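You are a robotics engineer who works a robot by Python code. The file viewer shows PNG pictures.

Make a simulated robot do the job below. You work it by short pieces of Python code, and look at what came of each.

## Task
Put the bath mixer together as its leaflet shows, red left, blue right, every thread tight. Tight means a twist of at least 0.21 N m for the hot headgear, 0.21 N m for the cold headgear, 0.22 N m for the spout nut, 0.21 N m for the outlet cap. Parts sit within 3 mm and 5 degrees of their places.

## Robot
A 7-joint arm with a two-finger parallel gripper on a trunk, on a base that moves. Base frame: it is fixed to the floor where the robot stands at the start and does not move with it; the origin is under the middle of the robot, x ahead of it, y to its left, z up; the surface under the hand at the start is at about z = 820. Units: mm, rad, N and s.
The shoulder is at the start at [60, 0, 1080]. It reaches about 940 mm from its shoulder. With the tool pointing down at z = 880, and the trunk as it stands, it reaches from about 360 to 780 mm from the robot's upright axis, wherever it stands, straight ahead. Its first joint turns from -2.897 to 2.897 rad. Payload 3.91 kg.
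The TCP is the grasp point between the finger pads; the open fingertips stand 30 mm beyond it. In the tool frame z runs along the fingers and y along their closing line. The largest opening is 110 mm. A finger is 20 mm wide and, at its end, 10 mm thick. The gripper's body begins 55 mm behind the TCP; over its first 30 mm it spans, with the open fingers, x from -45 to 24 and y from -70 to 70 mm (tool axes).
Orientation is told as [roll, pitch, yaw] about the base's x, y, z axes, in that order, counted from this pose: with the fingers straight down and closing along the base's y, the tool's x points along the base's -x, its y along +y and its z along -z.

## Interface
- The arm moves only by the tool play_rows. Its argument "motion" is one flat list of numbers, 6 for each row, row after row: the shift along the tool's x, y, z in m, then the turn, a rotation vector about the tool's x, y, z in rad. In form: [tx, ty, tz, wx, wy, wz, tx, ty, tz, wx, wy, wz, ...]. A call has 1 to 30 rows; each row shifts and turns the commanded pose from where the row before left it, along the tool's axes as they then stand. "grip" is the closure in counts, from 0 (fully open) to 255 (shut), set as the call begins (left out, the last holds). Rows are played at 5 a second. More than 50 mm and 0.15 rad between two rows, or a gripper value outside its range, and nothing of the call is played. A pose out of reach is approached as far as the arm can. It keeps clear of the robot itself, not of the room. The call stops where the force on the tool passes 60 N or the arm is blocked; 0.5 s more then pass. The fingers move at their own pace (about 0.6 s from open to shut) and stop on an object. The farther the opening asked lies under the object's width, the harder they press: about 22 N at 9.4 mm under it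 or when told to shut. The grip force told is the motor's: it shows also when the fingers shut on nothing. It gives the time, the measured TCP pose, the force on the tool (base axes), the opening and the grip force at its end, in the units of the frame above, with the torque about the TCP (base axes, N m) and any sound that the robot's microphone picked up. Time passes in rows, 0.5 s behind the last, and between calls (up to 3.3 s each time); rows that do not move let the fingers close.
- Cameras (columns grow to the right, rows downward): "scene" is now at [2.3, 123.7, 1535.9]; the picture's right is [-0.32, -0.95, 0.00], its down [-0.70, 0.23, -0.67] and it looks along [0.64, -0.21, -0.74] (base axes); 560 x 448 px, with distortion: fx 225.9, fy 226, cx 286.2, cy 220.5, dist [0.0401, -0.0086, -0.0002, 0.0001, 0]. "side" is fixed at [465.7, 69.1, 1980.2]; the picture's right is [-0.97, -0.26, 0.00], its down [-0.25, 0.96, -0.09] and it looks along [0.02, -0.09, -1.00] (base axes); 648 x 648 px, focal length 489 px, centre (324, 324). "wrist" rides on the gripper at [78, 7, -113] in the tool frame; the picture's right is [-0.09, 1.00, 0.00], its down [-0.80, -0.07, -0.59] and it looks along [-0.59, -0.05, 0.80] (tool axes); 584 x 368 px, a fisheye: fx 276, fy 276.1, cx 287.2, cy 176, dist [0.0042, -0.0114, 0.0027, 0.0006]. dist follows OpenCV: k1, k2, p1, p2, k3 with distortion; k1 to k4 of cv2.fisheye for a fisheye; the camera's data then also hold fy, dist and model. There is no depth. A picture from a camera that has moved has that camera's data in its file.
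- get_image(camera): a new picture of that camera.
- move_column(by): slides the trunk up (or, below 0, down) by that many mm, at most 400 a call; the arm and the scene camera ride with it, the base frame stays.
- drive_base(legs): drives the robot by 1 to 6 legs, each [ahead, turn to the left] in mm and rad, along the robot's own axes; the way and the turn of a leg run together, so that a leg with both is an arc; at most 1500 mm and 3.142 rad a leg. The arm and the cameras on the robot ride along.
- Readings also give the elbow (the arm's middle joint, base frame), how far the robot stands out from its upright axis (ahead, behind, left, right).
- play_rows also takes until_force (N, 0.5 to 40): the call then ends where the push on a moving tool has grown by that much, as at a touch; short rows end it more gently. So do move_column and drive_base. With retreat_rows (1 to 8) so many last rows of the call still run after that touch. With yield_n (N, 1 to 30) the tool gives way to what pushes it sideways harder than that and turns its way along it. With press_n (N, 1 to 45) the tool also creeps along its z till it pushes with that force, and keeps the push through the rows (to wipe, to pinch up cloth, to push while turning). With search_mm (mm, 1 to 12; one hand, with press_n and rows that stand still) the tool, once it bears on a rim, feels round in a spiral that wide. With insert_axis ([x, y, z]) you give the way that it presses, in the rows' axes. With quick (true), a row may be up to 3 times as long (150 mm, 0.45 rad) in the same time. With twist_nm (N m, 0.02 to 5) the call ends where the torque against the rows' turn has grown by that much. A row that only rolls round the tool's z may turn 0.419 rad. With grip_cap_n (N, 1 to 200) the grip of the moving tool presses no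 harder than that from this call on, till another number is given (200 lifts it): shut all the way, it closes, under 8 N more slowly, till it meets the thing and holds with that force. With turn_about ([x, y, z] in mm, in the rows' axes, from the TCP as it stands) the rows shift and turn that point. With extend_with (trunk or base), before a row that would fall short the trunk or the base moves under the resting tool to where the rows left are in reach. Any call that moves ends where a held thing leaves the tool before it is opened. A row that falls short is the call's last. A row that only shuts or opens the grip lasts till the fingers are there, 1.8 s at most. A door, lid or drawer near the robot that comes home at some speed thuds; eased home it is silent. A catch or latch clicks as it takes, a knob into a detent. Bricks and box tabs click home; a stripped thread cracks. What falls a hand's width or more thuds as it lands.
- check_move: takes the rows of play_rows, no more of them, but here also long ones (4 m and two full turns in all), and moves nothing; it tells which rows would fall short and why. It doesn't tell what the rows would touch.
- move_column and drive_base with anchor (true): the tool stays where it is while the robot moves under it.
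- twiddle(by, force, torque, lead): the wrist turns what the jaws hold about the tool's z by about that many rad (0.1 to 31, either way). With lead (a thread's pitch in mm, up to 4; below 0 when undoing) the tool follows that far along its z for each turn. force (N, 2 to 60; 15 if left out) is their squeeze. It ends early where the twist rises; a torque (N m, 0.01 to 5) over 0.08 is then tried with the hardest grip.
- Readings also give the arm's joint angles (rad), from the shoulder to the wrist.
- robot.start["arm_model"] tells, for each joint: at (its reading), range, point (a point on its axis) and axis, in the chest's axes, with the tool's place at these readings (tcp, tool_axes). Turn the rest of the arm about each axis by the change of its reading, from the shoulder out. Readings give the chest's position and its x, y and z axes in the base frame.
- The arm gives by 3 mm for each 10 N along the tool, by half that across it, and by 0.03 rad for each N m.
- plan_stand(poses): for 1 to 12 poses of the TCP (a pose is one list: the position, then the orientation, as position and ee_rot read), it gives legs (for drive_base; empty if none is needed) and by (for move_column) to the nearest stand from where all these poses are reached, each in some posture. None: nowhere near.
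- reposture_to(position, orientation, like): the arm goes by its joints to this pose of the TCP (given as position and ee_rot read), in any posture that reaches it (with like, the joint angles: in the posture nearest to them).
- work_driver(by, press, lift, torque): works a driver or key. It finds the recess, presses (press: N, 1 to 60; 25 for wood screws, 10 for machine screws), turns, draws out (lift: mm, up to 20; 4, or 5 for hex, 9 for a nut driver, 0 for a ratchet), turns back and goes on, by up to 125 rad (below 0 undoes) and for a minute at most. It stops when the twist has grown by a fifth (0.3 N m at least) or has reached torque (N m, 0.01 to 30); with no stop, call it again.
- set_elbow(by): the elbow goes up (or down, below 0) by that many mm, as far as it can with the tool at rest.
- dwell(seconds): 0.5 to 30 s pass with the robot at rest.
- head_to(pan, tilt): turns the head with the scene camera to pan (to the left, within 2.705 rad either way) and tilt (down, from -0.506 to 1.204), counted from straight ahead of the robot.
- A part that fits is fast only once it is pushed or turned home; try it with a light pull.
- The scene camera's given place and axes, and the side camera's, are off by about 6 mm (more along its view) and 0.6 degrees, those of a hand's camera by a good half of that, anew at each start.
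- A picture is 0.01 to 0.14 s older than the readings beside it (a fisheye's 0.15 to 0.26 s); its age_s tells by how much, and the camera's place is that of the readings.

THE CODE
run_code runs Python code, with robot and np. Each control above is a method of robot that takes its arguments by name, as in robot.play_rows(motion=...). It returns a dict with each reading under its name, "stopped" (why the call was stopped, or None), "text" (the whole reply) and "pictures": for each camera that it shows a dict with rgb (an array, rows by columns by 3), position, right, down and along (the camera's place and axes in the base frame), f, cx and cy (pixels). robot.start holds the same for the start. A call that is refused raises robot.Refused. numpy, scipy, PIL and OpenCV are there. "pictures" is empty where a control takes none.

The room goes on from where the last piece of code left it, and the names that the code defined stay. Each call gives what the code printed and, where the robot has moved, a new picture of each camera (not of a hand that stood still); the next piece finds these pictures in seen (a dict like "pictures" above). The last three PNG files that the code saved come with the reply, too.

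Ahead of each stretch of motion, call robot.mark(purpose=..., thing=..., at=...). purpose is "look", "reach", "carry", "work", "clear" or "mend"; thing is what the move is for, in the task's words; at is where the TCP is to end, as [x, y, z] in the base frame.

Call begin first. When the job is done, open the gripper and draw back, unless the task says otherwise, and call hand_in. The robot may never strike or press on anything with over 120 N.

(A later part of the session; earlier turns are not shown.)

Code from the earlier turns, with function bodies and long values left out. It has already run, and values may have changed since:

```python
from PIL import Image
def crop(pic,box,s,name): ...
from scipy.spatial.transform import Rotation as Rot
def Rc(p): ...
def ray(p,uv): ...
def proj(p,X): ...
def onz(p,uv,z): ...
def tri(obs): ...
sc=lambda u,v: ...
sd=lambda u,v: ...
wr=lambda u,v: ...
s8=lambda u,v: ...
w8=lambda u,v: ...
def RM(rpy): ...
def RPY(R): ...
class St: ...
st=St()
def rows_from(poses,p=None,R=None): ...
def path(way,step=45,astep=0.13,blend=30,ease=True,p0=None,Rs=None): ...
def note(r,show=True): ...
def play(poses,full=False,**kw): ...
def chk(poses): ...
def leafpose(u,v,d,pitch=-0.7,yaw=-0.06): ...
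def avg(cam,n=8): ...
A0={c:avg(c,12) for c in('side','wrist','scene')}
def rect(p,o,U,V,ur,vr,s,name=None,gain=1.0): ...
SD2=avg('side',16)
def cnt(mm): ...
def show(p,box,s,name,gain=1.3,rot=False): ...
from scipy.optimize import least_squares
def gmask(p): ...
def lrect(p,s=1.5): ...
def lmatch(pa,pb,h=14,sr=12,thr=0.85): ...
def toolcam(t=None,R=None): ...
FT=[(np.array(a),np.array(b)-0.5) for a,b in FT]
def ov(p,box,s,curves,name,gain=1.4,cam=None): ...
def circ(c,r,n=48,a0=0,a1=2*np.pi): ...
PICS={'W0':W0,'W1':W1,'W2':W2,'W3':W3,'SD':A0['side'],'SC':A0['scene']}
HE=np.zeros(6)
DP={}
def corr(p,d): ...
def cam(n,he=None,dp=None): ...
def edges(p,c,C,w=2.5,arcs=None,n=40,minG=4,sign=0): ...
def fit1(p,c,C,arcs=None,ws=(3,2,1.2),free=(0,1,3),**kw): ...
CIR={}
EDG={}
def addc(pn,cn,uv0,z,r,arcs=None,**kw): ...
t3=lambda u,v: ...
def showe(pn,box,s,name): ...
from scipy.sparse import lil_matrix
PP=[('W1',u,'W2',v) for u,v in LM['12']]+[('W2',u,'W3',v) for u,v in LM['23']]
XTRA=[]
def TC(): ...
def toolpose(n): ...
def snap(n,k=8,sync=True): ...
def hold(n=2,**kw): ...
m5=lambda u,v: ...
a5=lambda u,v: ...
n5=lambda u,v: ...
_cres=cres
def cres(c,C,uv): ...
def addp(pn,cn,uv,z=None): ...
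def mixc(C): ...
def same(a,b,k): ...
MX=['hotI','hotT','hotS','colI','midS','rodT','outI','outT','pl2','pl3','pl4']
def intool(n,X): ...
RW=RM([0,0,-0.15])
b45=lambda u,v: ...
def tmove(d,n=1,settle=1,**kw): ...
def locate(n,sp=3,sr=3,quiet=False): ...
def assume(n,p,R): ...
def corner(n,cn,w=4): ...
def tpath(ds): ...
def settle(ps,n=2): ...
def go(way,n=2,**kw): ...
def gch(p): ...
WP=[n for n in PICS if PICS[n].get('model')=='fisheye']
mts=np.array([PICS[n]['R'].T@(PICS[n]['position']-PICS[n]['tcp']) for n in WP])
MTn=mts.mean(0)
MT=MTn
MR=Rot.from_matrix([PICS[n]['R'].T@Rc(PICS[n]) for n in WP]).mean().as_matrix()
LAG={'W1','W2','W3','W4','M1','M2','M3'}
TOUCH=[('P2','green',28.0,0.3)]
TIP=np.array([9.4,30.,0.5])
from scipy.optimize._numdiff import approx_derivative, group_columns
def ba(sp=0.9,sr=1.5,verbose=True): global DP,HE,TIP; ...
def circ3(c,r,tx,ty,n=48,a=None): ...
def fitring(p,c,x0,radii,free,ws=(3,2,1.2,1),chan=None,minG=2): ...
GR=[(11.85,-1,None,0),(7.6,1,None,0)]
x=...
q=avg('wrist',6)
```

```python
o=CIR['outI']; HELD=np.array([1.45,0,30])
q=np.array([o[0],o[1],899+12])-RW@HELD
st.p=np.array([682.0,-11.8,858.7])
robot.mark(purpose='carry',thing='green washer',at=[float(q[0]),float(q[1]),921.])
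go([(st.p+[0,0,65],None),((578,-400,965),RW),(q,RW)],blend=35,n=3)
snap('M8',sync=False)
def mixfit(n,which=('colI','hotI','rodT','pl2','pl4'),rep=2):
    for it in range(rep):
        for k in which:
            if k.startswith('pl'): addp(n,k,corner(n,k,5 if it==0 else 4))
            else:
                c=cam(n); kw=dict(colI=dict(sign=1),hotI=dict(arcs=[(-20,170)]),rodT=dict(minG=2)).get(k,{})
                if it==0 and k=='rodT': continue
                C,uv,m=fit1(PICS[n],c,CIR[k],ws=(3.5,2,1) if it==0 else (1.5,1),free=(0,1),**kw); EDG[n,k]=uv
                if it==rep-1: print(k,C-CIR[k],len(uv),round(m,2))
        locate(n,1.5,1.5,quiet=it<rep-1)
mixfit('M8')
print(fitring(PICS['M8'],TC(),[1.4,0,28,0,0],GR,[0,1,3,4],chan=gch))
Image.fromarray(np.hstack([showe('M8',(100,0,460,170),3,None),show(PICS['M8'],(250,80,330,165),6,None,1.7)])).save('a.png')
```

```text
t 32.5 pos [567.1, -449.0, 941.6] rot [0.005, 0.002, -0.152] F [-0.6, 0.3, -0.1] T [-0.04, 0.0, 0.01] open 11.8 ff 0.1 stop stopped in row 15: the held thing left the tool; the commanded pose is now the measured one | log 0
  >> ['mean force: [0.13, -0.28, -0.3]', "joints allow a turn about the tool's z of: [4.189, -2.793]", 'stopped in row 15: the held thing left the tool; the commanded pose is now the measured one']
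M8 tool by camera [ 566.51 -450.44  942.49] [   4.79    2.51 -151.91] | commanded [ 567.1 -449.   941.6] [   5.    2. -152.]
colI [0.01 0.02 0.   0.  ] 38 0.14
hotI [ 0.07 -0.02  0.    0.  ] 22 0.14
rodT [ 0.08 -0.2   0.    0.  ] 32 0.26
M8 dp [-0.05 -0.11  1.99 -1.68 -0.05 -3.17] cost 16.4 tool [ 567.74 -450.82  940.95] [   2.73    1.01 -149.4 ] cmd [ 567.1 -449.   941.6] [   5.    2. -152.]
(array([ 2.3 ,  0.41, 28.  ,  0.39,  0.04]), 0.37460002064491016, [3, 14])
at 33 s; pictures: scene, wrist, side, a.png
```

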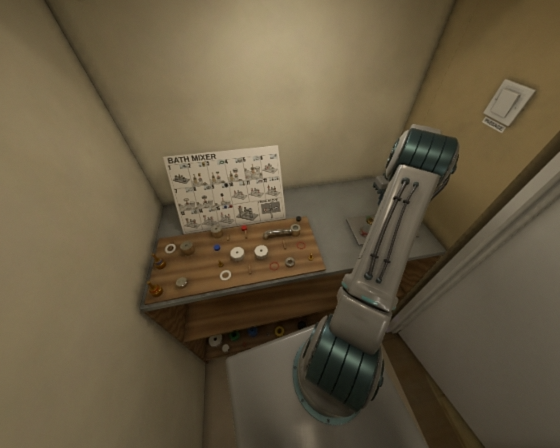

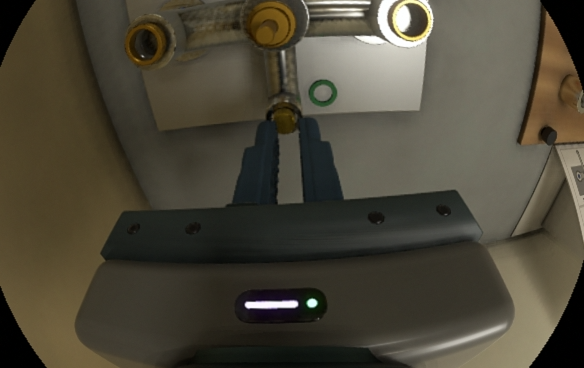

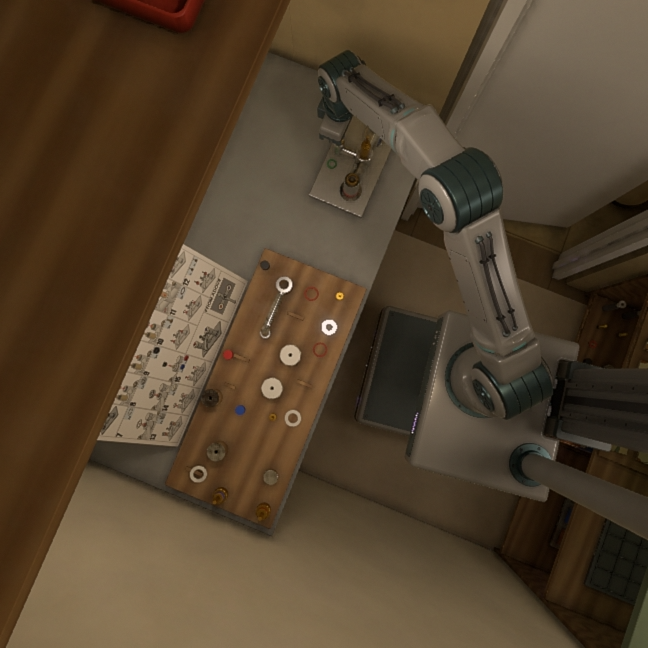

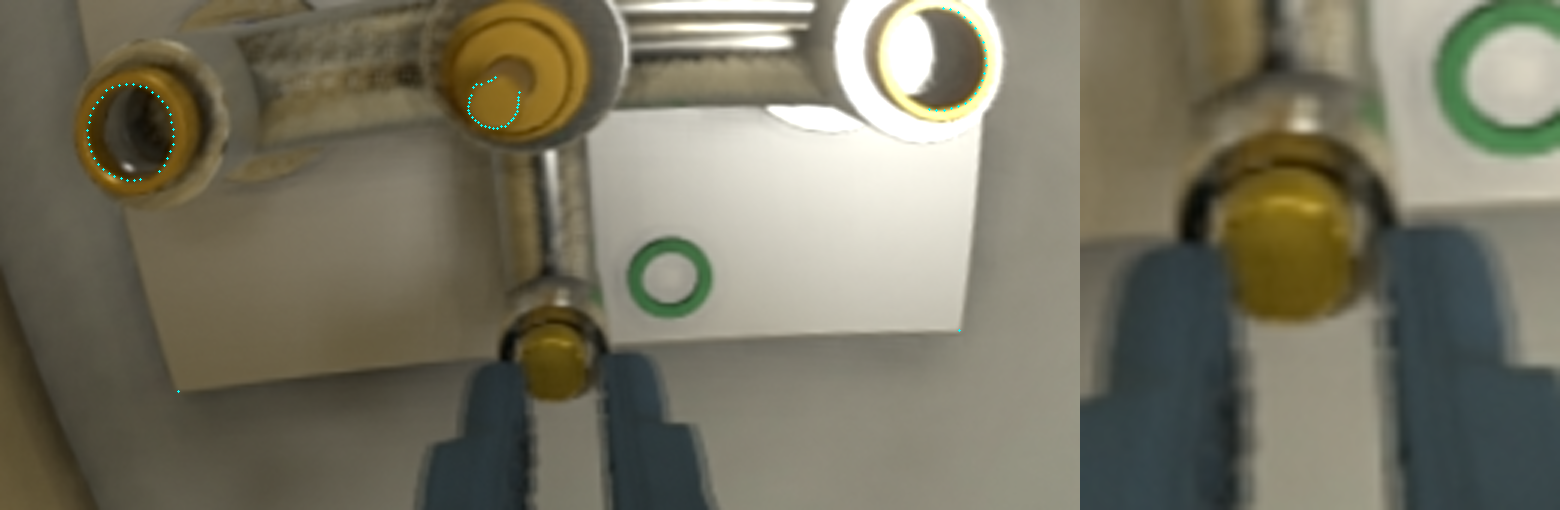

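```python
snap('M9',sync=False); DP['M9']=DP['M8'].copy(); mixfit('M9')
c=cam('M9'); g0=onz(c,(323,92.5),832.5)[0]
x,m,_=fitring(PICS['M9'],c,np.r_[g0,0,0],GR,[0,1],chan=gch); print(x,m)
x2,m,_=fitring(PICS['M9'],c,np.r_[g0,0,0],GR,[0,1,2],chan=gch); print(x2,m)
GP=x[:3].copy()
SD3=avg('side',8); PICS['SD3']=SD3
print(fit1(gch(SD3),corr(SD3,DP['SD']),np.r_[GP,9.7],ws=(1.5,1),minG=0.3,free=(0,1))[0])
mid=CIR['midS'][:3]; h,cc=CIR['hotI'],CIR['colI']; MY=-np.arctan2(*(h-cc)[:2]); print('mixer yaw',MY*1000)
for th in(60,65,70,75,80):
    R=RM([0,0,MY+np.radians(th)]); print(th,'outlet',(R.T@(CIR['outI'][:3]-GP))[:2],'spigot',(R.T@(mid-GP))[:2],'hot',(R.T@(h[:3]-GP))[:2])
crop(A0['scene'],(255,150,330,230),10,'a.png')
crop(SD2,(185,315,265,410),9,'b.png')
print(st.r['text'])
```

```text
M9 tool by camera [ 566.78 -450.55  942.28] [   4.55    2.75 -151.71] | commanded [ 567.1 -449.   941.6] [   5.    2. -152.]
colI [-0.01  0.02  0.    0.  ] 36 0.22
hotI [0.01 0.01 0.   0.  ] 22 0.09
rodT [ 0.24 -0.12  0.    0.  ] 32 0.4
M9 dp [-0.1  -0.64  0.93 -2.41  0.61 -1.34] cost 19.4 tool [ 567.07 -450.64  941.33] [   4.04    0.37 -150.27] cmd [ 567.1 -449.   941.6] [   5.    2. -152.]
[ 576.17 -422.29  832.5     0.      0.  ] 0.2422414993306305
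[ 574.88 -422.47  835.91    0.      0.  ] 0.24980410000249464
[ 578.3 -420.5  832.5    9.7]
mixer yaw -155.66181534049906
60 outlet [ 30.26 -10.83] spigot [62.05 44.33] hot [-3.1  81.98]
65 outlet [31.09 -8.15] spigot [57.95 49.57] hot [-10.24  81.4 ]
70 outlet [31.68 -5.41] spigot [53.41 54.43] hot [-17.29  80.2 ]
75 outlet [32.03 -2.63] spigot [48.46 58.88] hot [-24.22  78.38]
80 outlet [32.14  0.18] spigot [43.15 62.88] hot [-30.95  75.97]
time: 32.5
position: [567.1, -449.0, 941.6]
ee_rot: [0.005, 0.002, -0.152]
ft_force: [-0.6, 0.3, -0.1]
mean force: [0.13, -0.28, -0.3]
torque: [-0.04, 0.0, 0.01]
opening: 11.8
finger_force: 0.1
joint angles: [0.836, 0.859, 0.065, 1.272, -0.054, 1.018, -0.613]
elbow: [340.3, -231.3, 1299.0]
joints allow a turn about the tool's z of: [4.189, -2.793]
trunk travel left (down, up): [-525.0, 85.0]
robot x, y, heading: [67.4, 1.1, -0.006]
stands out: [557.0, 250.0, 258.0, 509.0]
chest position: [70.5, -0.4, 1080.9]
chest axes: [[1.0, -0.0019, -0.0001], [0.0019, 1.0, 0.0001], [0.0001, -0.0001, 1.0]]
head pan, tilt: [-0.323, 0.833]
stopped in row 15: the held thing left the tool; the commanded pose is now the measured one
at 33 s; pictures: a.png, b.png
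```

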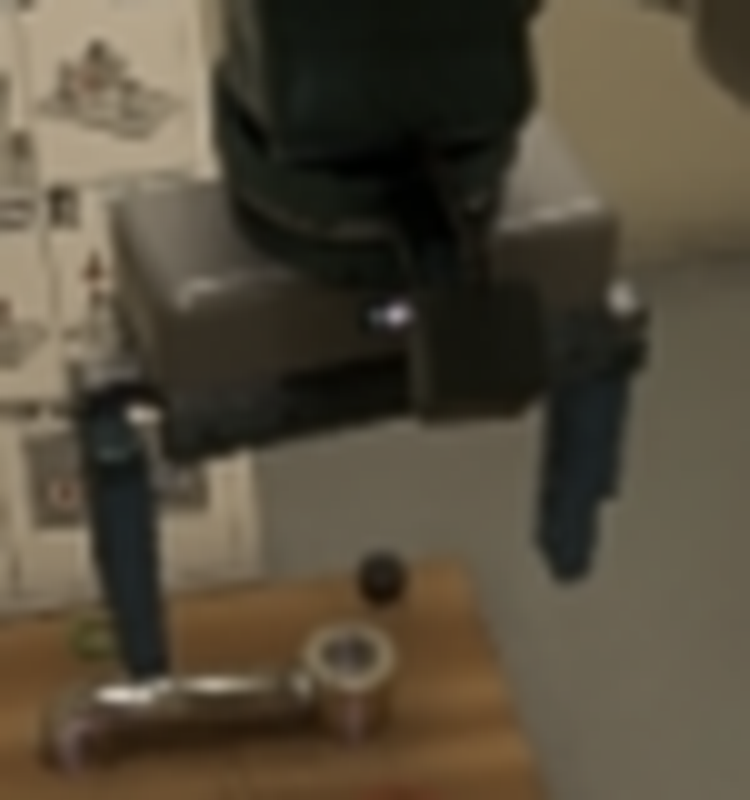

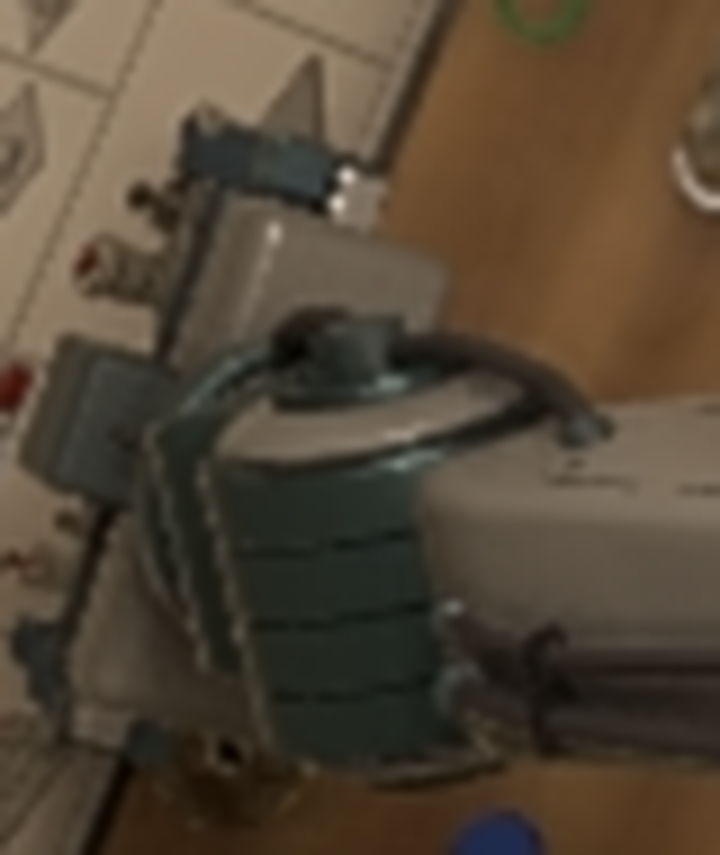

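```python
st.p,st.R=toolpose('M9')
R70=RM([0,0,MY+np.radians(70)])
robot.mark(purpose='mend',thing='green washer',at=[float(GP[0]),float(GP[1]),861.])
go([((GP[0],GP[1],945),R70),((GP[0],GP[1],872),R70)],blend=10,grip=cnt(31),grip_cap_n=6,step=30,astep=0.145)
snap('P4',sync=False)
show(PICS['P4'],(150,0,450,200),5,'a.png',1.6);
```

```text
t 35.9 pos [575.4, -423.5, 870.5] rot [0.001, 0.001, 1.068] F [0.2, 0.5, -0.1] T [0.01, -0.01, 0.01] open 31.0 ff 0.1 stop None | log 0
  >> ['mean force: [0.26, -0.01, -0.63]', "joints allow a turn about the tool's z of: [5.411, -1.745]"]
P4 tool by camera [ 574.45 -422.66  870.92] [   1.51   -1.35 1068.56] | commanded [ 576.17 -422.29  872.  ] [   0.      0.   1066.07]
at 36 s; pictures: scene, wrist, side, a.png
```

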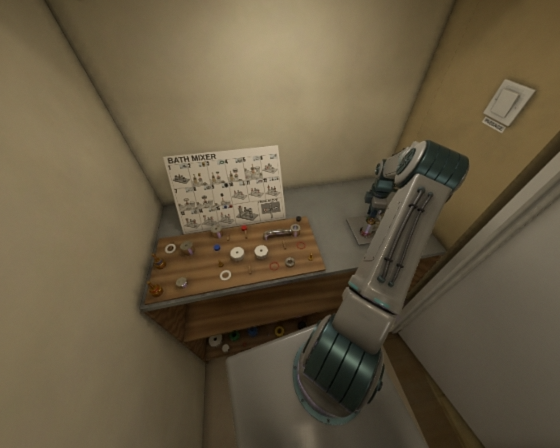

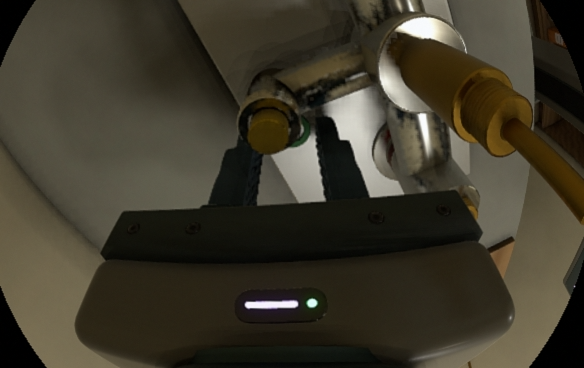

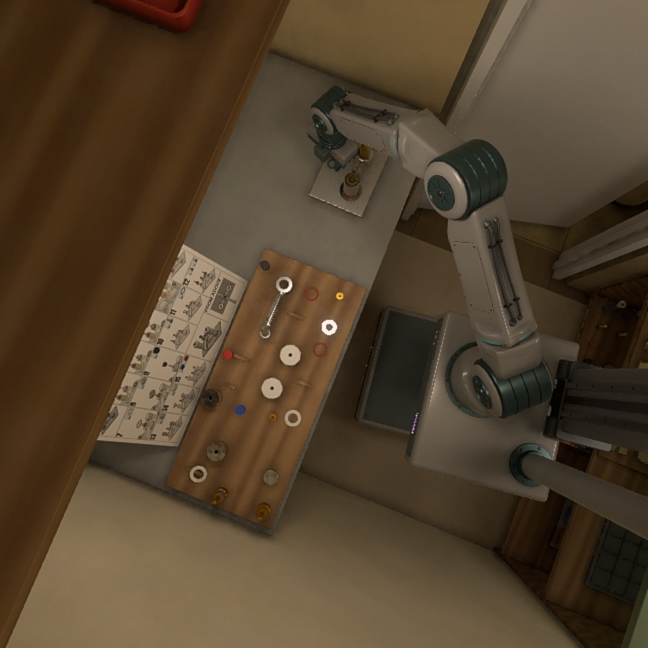

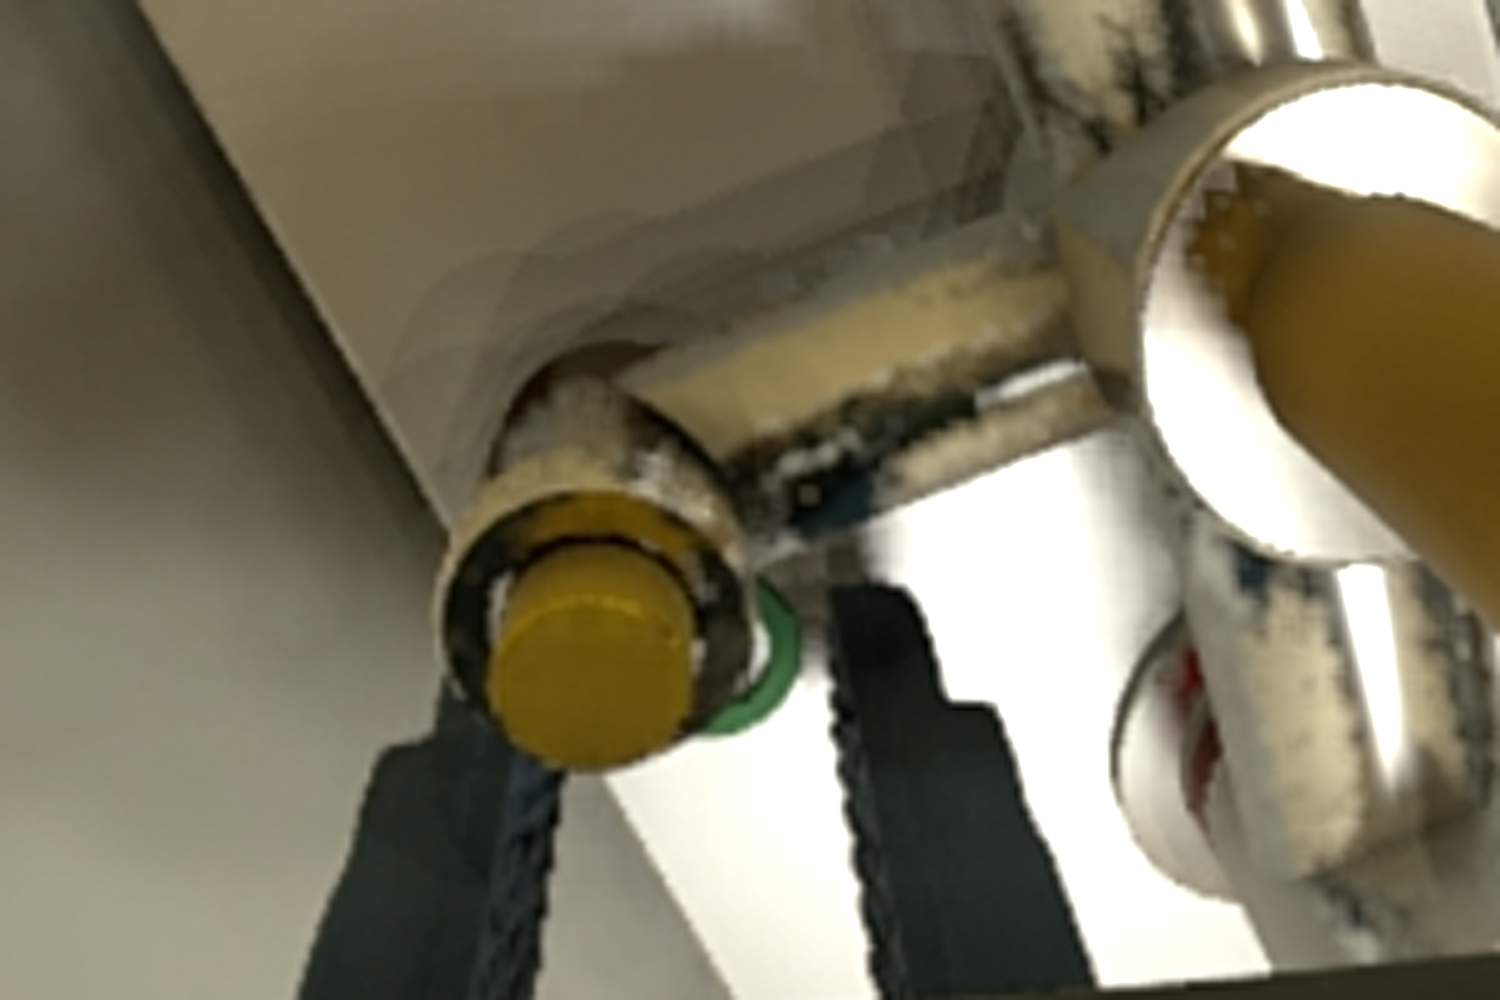

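```python
p5=lambda u,v:(150+(u+.5)/5-.5,(v+.5)/5-.5)
def ych(p):
    a=p['f32']; q=dict(p); g=(a[...,0]+a[...,1])/2-a[...,2]; q['f32']=np.stack([g,g,g],2); return q
addc('P4','valT',p5(590,680),899,7.2,[(-20,160)],ws=(3,2,1))
addc('P4','outT',p5(598,620),890.6,11.6,[(140,200),(310,350)],ws=(2,1))
addc('P4','midS',p5(1385,320),891.8,19.4,[(-60,20),(230,300)],ws=(4,2,1))
addc('M9','valT',(250+208/6,80+255/6),899,7.2,[(-100,80)],ws=(2,1))
XTRA.append((lambda C:(C['valT'][:2]-C['outI'][:2])/0.25,['valT','outI']))
for k in [k for k in EDG if k[0]=='M8']: EDG.pop(k)
EDG.pop(('M9','rodT'))
Cg,uv,m=fit1(gch(PICS['P4']),cam('P4'),np.r_[GP,11.85],[(80,170)],ws=(6,3,1.5),sign=-1,free=(0,1),minG=2); print(Cg,m,len(uv)); CIR['green2']=Cg; EDG['P4','green2']=uv
Cg,uv,m=fit1(gch(PICS['M9']),cam('M9'),np.r_[GP,11.85],[(-100,100)],ws=(2,1),sign=-1,free=(0,1),minG=2); EDG['M9','green2']=uv
XTRA.append((lambda C:np.r_[C['green2'][2]-C['pl2'][2]-2,C['green2'][3]-11.85]/[0.2,0.1],['green2','pl2']))
showe('P4',(200,0,500,170),5,'a.png')
ba(verbose=['P4','M9','valT','green2']+MX)
print(intool('P4',CIR['green2']),toolpose('P4')[0],RPY(toolpose('P4')[1]))
```

```text
P4 valT [ 564.24 -451.22  899.      7.3 ] 16 0.22
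P4 outT [ 564.38 -451.28  890.6    11.69] 10 0.16
P4 midS [ 500.93 -441.89  891.8    19.37] 11 0.22
M9 valT [ 568.34 -451.93  899.      5.16] 18 0.15
[ 574.37 -420.08  832.5    11.85] 0.1131451311050286 11
HE [-0.23  4.68  0.75 -0.4  -1.48 -1.38] sd [0.24 0.31 0.5  1.37 1.21 1.24] tip [ 9.49 29.73  0.74] cam in tool [  75.53    6.54 -114.05]
M9 [-0.18 -0.57  0.69 -0.45  1.63 -0.67]
P4 [-1.18  0.21  0.14  1.35 -1.64  1.74]
hotI [ 513.9  -368.12  906.91    9.71] [0.51 0.47 0.64 0.05]
outI [ 565.23 -452.36  891.26    7.88] [0.57 0.51 0.7  0.1 ]
outT [ 565.24 -452.4   891.27   11.62] [0.57 0.51 0.7  0.06]
midS [ 502.21 -442.42  892.13   19.34] [0.55 0.51 0.69 0.07]
colI [ 490.51 -516.64  906.9     9.64] [0.61 0.61 0.65 0.04]
rodT [ 502.23 -442.42  969.04    2.61] [0.55 0.51 0.74 0.03]
pl2 [ 608.46 -334.46  832.48    0.  ] [0.6  0.53 0.83 0.09]
pl4 [ 571.07 -579.27  832.48    0.  ] [0.73 0.79 0.84 0.09]
pl3 [ 433.47 -557.57  832.48    0.  ] [0.96 1.11 0.84 0.16]
valT [ 565.28 -451.99  899.41    7.2 ] [0.58 0.52 0.76 0.1 ]
green2 [ 574.95 -422.01  834.53   11.81] [0.58 0.51 0.83 0.08]
bad [(('M1', 'midS'), 4.6), (('M2', 'midS'), 4.1), (('M2', 'outT'), 6.2), (('M4', 'rodT'), 4.8), (('M9', 'valT'), 9.8)]
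[-0.84  1.23 36.31] [ 575.66 -423.36  870.83] [0.   0.   1.07]
at 36 s; pictures: a.png
```

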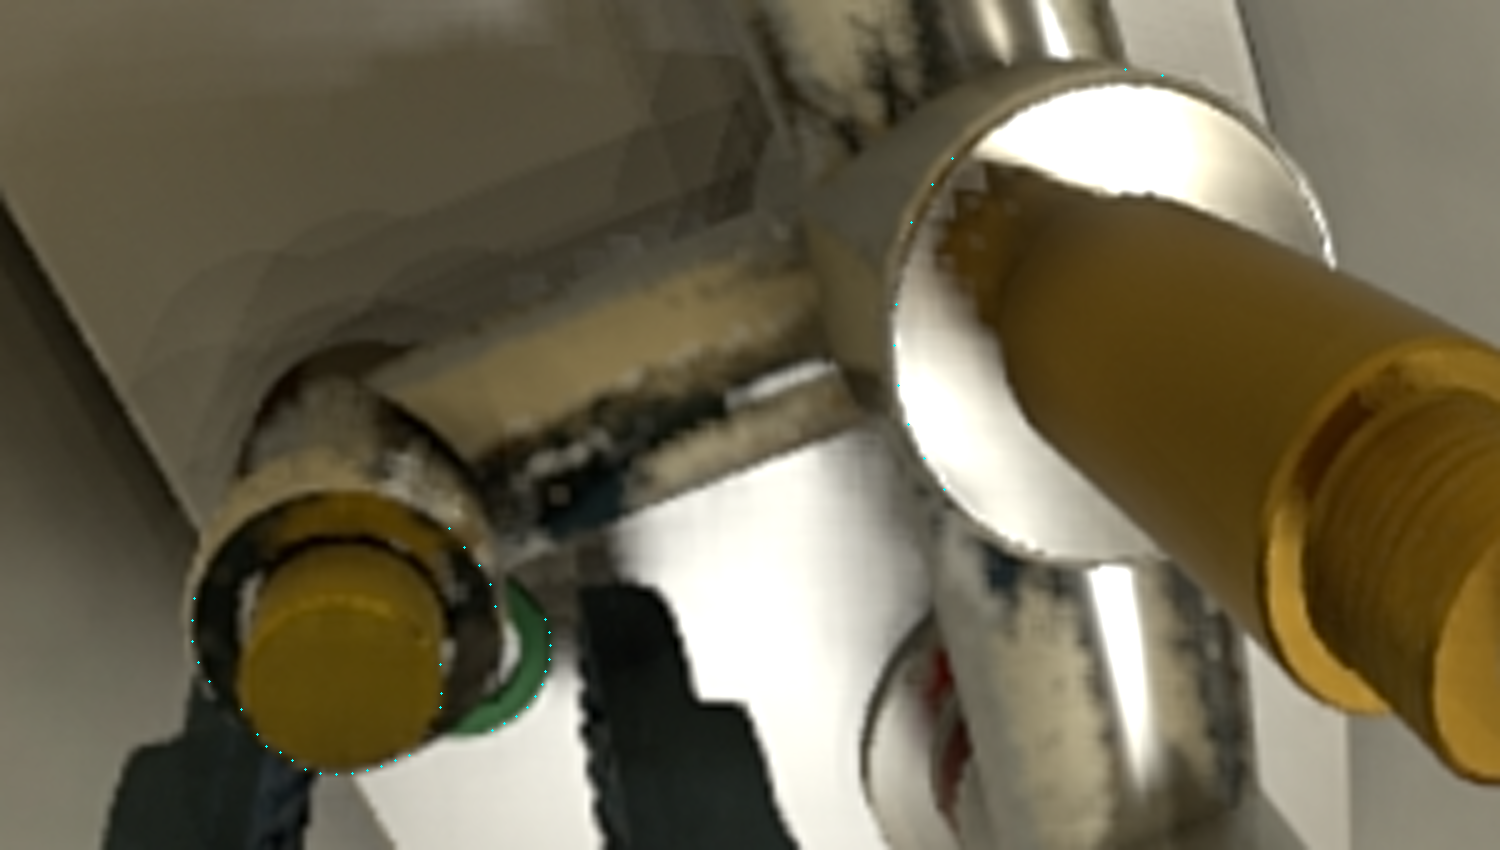

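```python
EDG.pop(('M9','valT')); EDG.pop(('M2','outT'))
st.p,st.R=toolpose('P4')
play(tpath([[-0.84,1.23,4],[0,0,2.5],[0,0,2],[0,0,2],[0,0,2]]),until_force=3)
play(tpath([[0,0,1.0]]+[[0,0,0]]*5),grip=255,grip_cap_n=7)
Q1=avg('wrist',6)
play(tpath([[0,0,-2.5],[0,0,-2.5],[0,0,0],[0,0,0]]))
Q2=avg('wrist',6)
note(robot.dwell(seconds=1.5))
Q3=avg('wrist',6)
Image.fromarray(np.hstack([show(q,(270,105,330,175),9,None,1.8) for q in(Q1,Q2,Q3)])).save('a.png')
```

```text
t 37.4 pos [574.1, -422.8, 864.6] rot [0.001, 0.001, 1.068] F [-0.5, -0.5, 0.4] T [0.01, -0.01, 0.01] open 31.0 ff 0.1 stop stopped in row 5: the force on the tool changed by as much as was asked; the commanded pose now lies on the row's line, as far along as the tool got | log 0
  >> ["joints allow a turn about the tool's z of: [5.411, -1.745]", "stopped in row 5: the force on the tool changed by as much as was asked; the commanded pose now lies on the row's line, as far along as the tool got"]
t 39.5 pos [575.1, -420.3, 864.1] rot [0.0, 0.002, 1.068] F [-0.5, -0.3, 2.4] T [0.0, -0.06, 0.02] open 22.7 ff 6.7 stop None | log 0
  >> ['mean force: [-0.15, 0.34, 2.51]', "joints allow a turn about the tool's z of: [5.411, -1.745]"]
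t 40.4 pos [576.1, -420.5, 868.0] rot [0.001, 0.002, 1.068] F [-0.9, 0.0, 0.6] T [0.03, 0.03, -0.01] open 22.7 ff 6.8 stop None | log 0
  >> ['mean force: [-0.05, 0.05, 0.62]', "joints allow a turn about the tool's z of: [5.411, -1.745]"]
t 41.9 pos [576.0, -420.6, 868.0] rot [0.001, 0.002, 1.068] F [0.8, 0.2, -0.2] T [0.01, 0.02, -0.01] open 22.7 ff 7.3 stop None | log 0
at 42 s; pictures: scene, wrist, side, a.png
```

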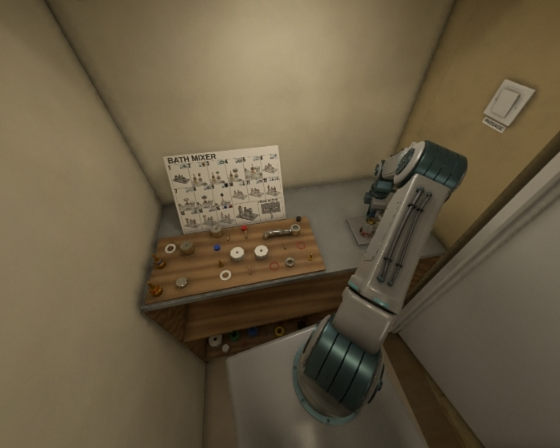

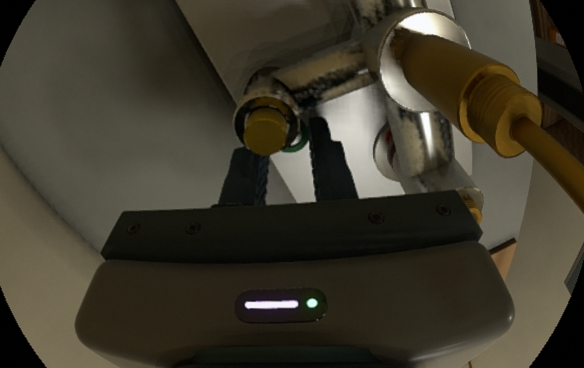

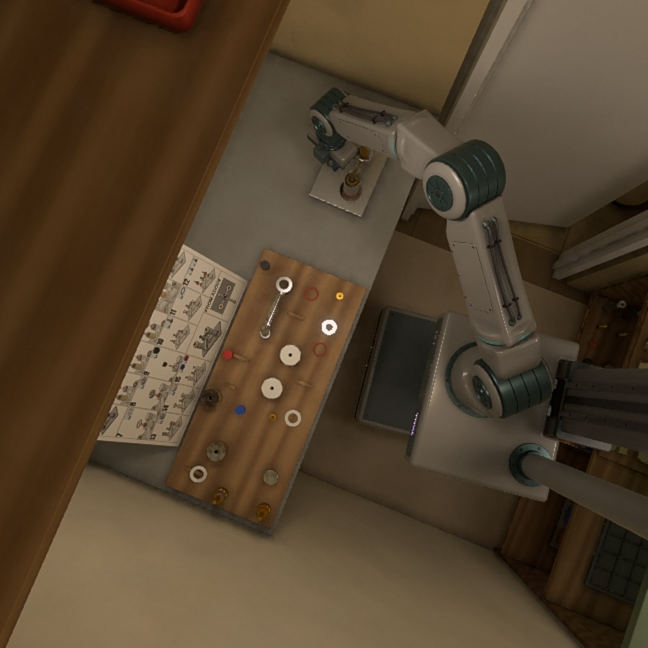

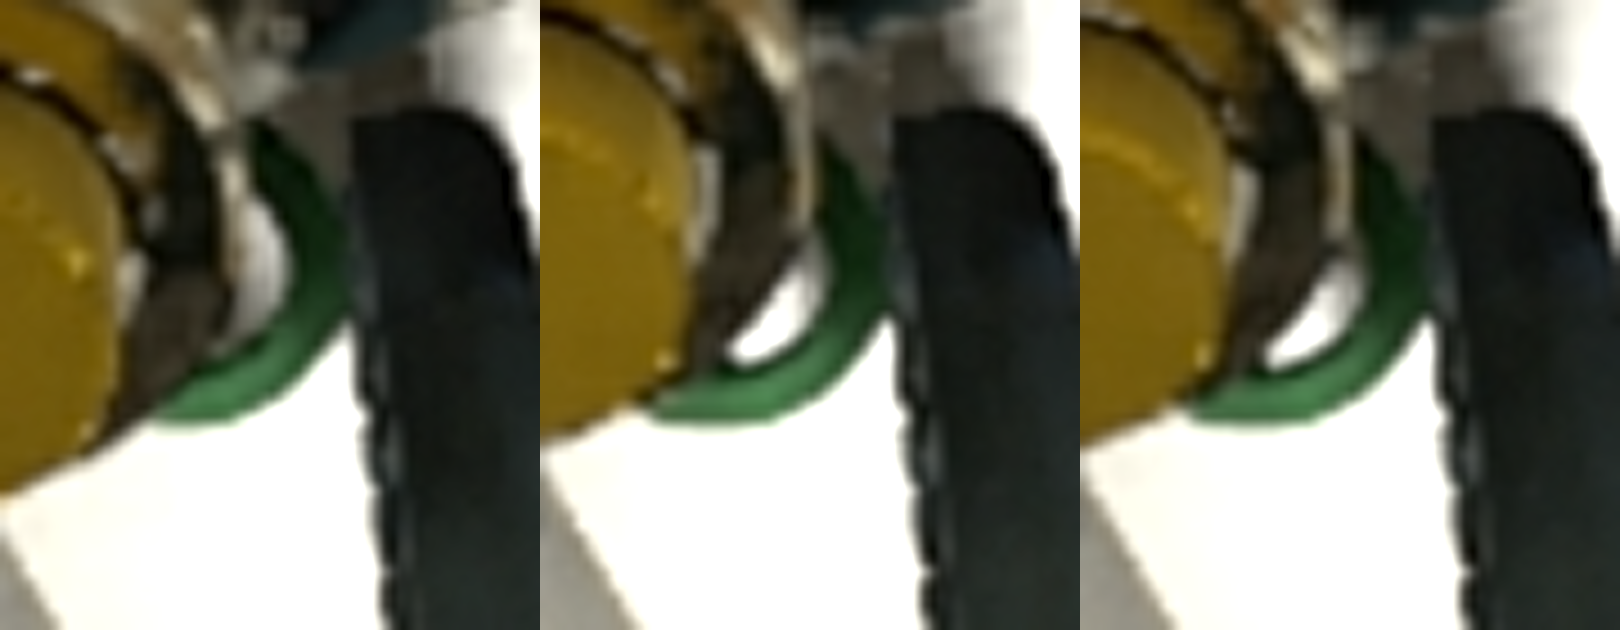

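```python
x,m,_=fitring(Q3,TC(),[0,0,28,0,0],[(11.85,-1,[(100,180)],0)],[0,1],chan=gch); print(x,m)
v=CIR['valT']; q=np.array([v[0],v[1],v[2]+8])-R70@np.array([x[0],0,30])
st.p=np.array([575.6,-421.3,868.2]); st.R=R70.copy()
robot.mark(purpose='carry',thing='green washer',at=[float(q[0]),float(q[1]),922.])
go([((st.p[0],st.p[1],945),None),(q+[0,0,5],None),(q,None)],step=18,blend=8)
snap('M10',sync=False)
print(fitring(PICS['M10'],TC(),[x[0],0,28,0,0],GR,[0,1,3,4],chan=gch))
show(PICS['M10'],(245,90,335,170),10,'a.png',1.7);
```

```text
[ 0.33 -0.03 28.    0.    0.  ] 0.11130835309219529
t 44.0 pos [565.6, -450.3, 936.2] rot [0.001, 0.002, 1.068] F [0.0, 1.1, -0.7] T [-0.01, 0.04, 0.01] open 22.7 ff 6.9 stop None | log 0
  >> ['mean force: [0.32, 0.03, -0.25]', "joints allow a turn about the tool's z of: [5.411, -1.571]"]
M10 tool by camera [ 564.96 -450.4   936.45] [   1.83    2.03 1068.11] | commanded [ 565.44 -451.7   937.41] [   0.      0.   1066.07]
(array([ 0.51, -0.04, 28.  , -0.08, -0.06]), 0.2620105968796661, [39, 38])
at 44 s; pictures: scene, wrist, side, a.png
```

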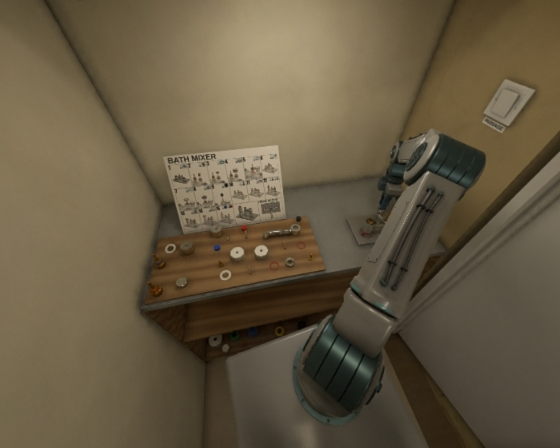

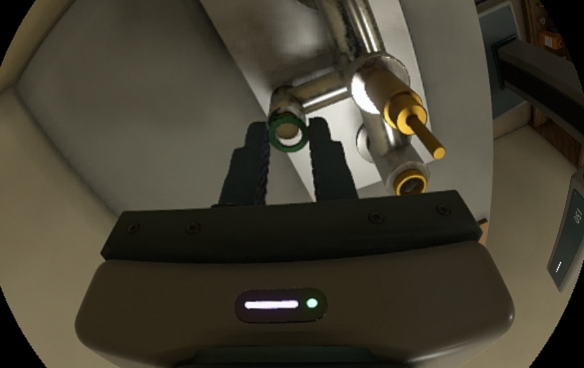

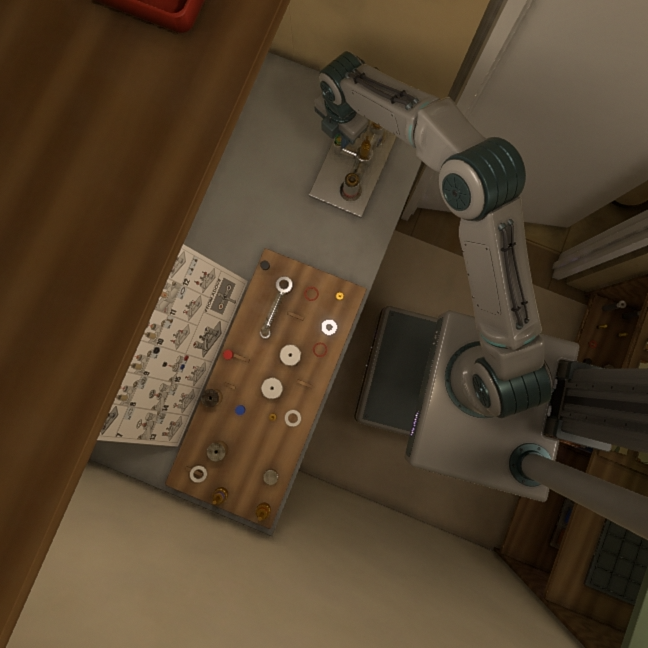

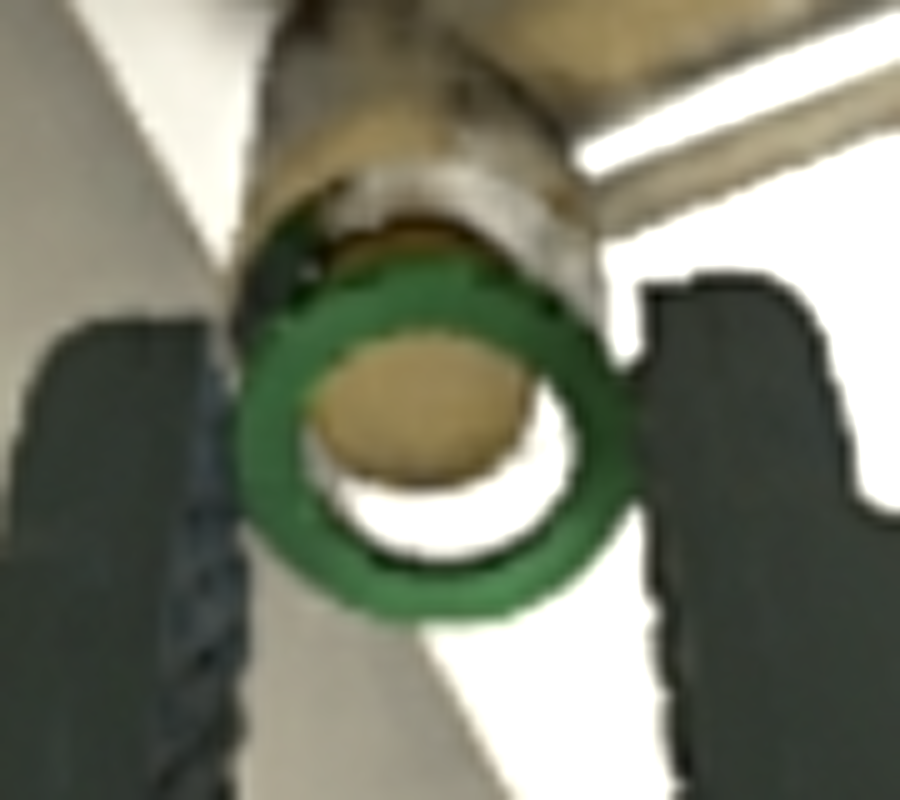

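```python
p=PICS['M10']; tc=TC()
addp('M10','rodP',(439,153)); addc('M10','hotI',None,0,0,ws=(3,2,1),sign=1); addc('M10','rodT',None,0,0,[(-60,120)],ws=(3,2,1)); addc('M10','midS',None,0,0,[(-60,20),(200,300)],ws=(3,2,1))
EDG.pop(('M10','rodP'))
Cv,uv,m=fit1(p,tc,[0,0,37,7.2],[(100,260)],ws=(3,2,1),sign=1); print(Cv,m)
Cv,uv,m=fit1(p,tc,[0,0,37,7.1],[(100,260)],ws=(3,2,1),sign=1,free=(0,1)); print(Cv,m); EDG['M10','valT']=uv
locate('M10',1,1.5); print(intool('M10',CIR['valT']),intool('M10',CIR['outI']))
print('hole far',fit1(p,tc,[0.4,0,30,7.5],[(100,260)],ws=(2,1),sign=-1)[::2],'hole near',fit1(p,tc,[0.4,0,28,7.5],[(-60,60)],ws=(2,1),free=(0,1))[::2])
print('outer',fit1(p,tc,[0.4,0,28,11.85],[(110,250)],ws=(2,1),sign=1,free=(0,1))[::2])
ov(p,(245,90,335,170),10,[circ([.4,0,28],11.85),circ([.4,0,28],7.6),circ(Cv[:3],7.2)],'a.png',1.7,tc);
```

```text
M10 hotI [ 514.07 -366.97  906.91    9.69] 28 0.12
M10 rodT [ 502.23 -442.42  969.04    2.61] 4 9
M10 midS [ 502.13 -441.31  892.13   19.49] 15 0.22
[-0.25 -0.95 37.    7.12] 0.12349113086006794
[-0.25 -0.95 37.    7.1 ] 0.10608434558081586
M10 dp [-0.48 -1.16  0.12 -0.74  0.92  1.17] cost 12.5 tool [ 564.82 -451.24  935.73] [   3.2     1.16 1067.71] cmd [ 565.44 -451.7   937.41] [   0.      0.   1066.07]
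[ 0.39 -0.88 36.32] [ 0.73 -1.04 44.47]
hole far (array([-0.52,  0.41, 30.  ,  7.28]), 0.12584422688745822) hole near (array([ 0.68, -0.41, 28.  ,  7.5 ]), 0.061769045468180336)
outer (array([ 0.35,  0.17, 28.  , 11.85]), 0.09306952549604655)
at 44 s; pictures: a.png
```

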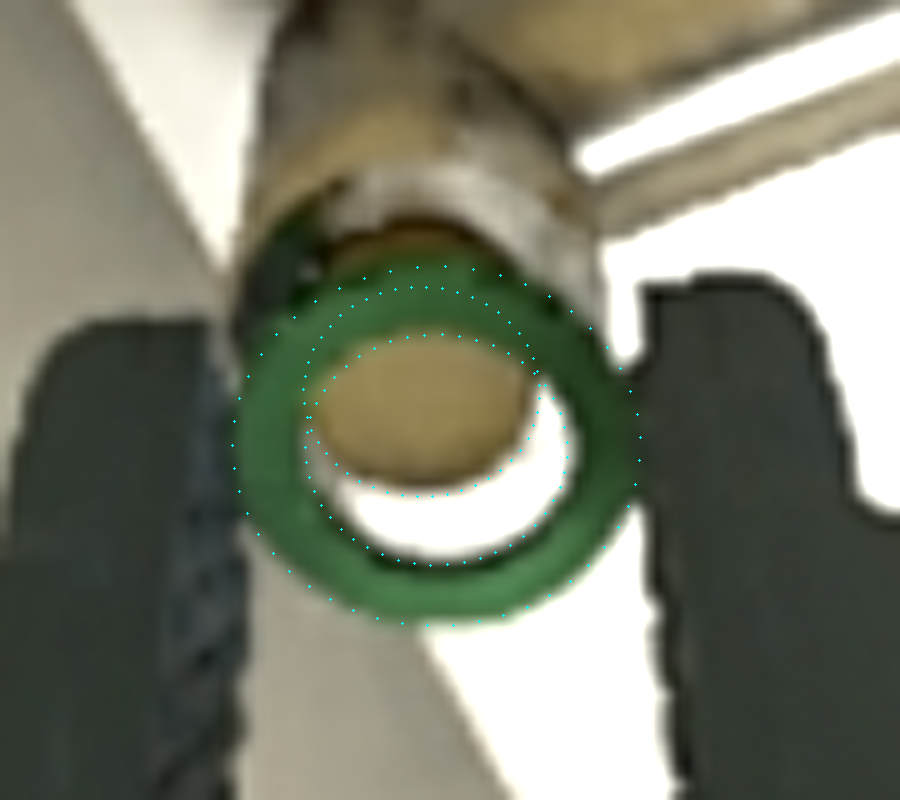

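```python
st.p,st.R=toolpose('M10')
play(tpath([[-0.1,-0.95,2.3],[0,0,2.3],[0,0,0],[0,0,0],[0,0,0]]))
snap('M11',sync=False); p=PICS['M11']; assume('M11',st.p,st.R)
addc('M11','hotI',None,0,0,ws=(3,2,1),sign=1); addc('M11','midS',None,0,0,[(-60,20),(200,300)],ws=(3,2,1))
Cv,uv,m=fit1(p,tc,[0,0,31.7,7.1],[(120,240)],ws=(1.5,1),sign=1,free=(0,1)); print(Cv,m); EDG['M11','valT']=uv
locate('M11',1,1.5); print(intool('M11',CIR['valT']),intool('M11',CIR['outI']))
show(p,(245,90,335,170),10,'a.png',1.7);
```

```text
t 45.1 pos [565.9, -452.1, 932.4] rot [0.001, 0.002, 1.068] F [-0.2, 0.7, 0.2] T [0.03, 0.01, 0.01] open 22.7 ff 6.9 stop None | log 0
  >> ['mean force: [-0.19, -0.26, 0.04]', "joints allow a turn about the tool's z of: [5.411, -1.571]"]
M11 tool by camera [ 565.65 -451.17  931.8 ] [   1.99    0.15 1066.67] | commanded [ 565.68 -451.61  931.13] [   3.2     1.16 1067.71]
M11 hotI [ 513.61 -367.85  906.91    9.81] 23 0.12
M11 midS [ 501.46 -441.95  892.13   19.42] 19 0.21
[ 0.44  0.49 31.7   7.1 ] 0.263617782498185
M11 dp [-1.   -0.74  0.3  -1.    1.27 -1.64] cost 15.9 tool [ 566.18 -451.89  931.19] [   1.95   -0.85 1068.74] cmd [ 565.68 -451.61  931.13] [   3.2     1.16 1067.71]
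[ 0.55  0.67 31.79] [ 0.9   0.53 39.93]
at 45 s; pictures: scene, wrist, side, a.png
```

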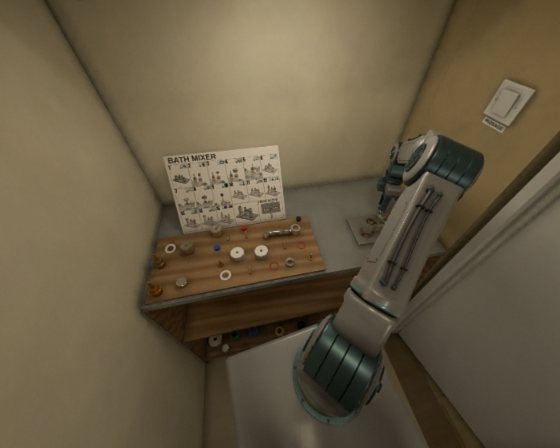

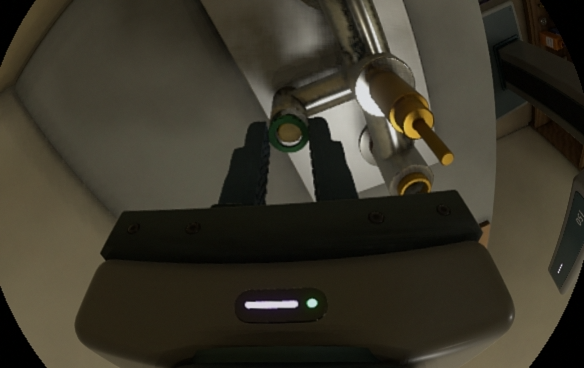

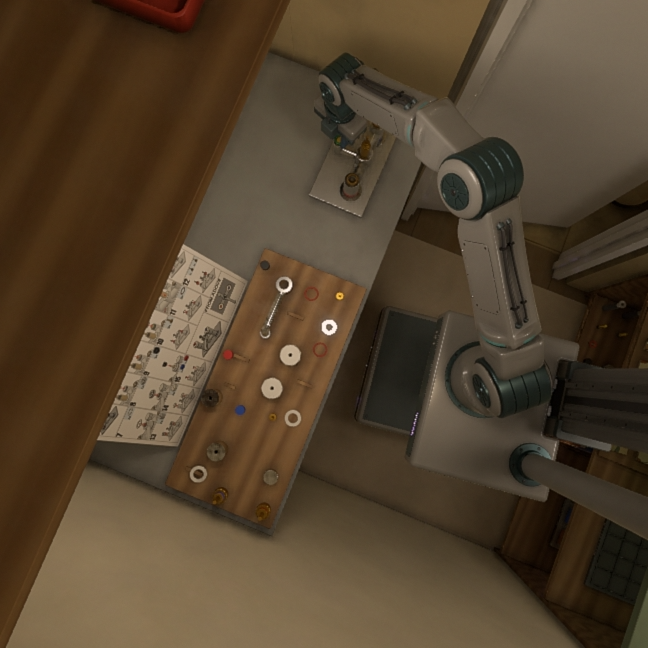

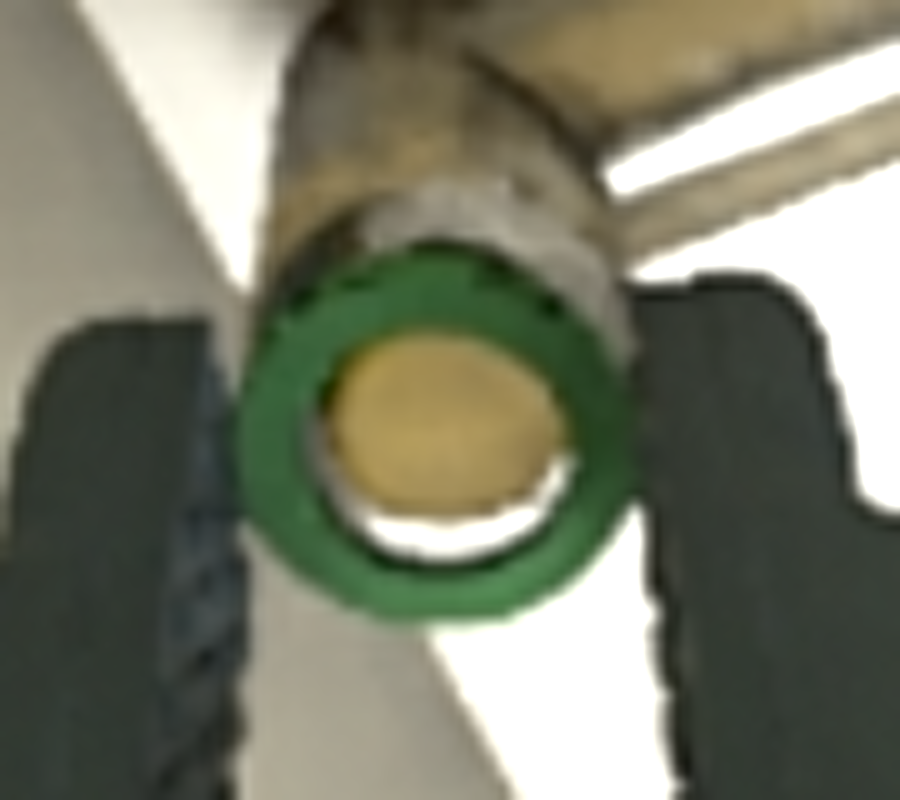

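```python
play(tpath([[0.2,0.25,0.5]]+[[0,0,2]]*6),until_force=2.5)
snap('M12',sync=False); p=PICS['M12']
print(fitring(p,TC(),[x[0],0,28,0,0],GR[:1],[0,1,3,4],chan=gch))
show(p,(245,90,335,170),9,'a.png',1.7);
```

```text
t 46.6 pos [565.7, -451.2, 928.6] rot [0.001, 0.002, 1.068] F [-0.6, -0.1, 0.4] T [0.01, -0.05, -0.02] open 22.7 ff 7.2 stop stopped in row 5: the force on the tool changed by as much as was asked; the commanded pose now lies on the row's line, as far along as the tool got | log 0
  >> ["joints allow a turn about the tool's z of: [5.411, -1.571]", "stopped in row 5: the force on the tool changed by as much as was asked; the commanded pose now lies on the row's line, as far along as the tool got"]
M12 tool by camera [ 566.82 -450.67  928.47] [   2.84    0.46 1068.64] | commanded [ 565.7 -451.2  928.6] [   1.    2. 1068.]
(array([ 0.79, -0.12, 28.  , -0.09, -0.07]), 0.15217444185975282, [40])
at 47 s; pictures: scene, wrist, side, a.png
```

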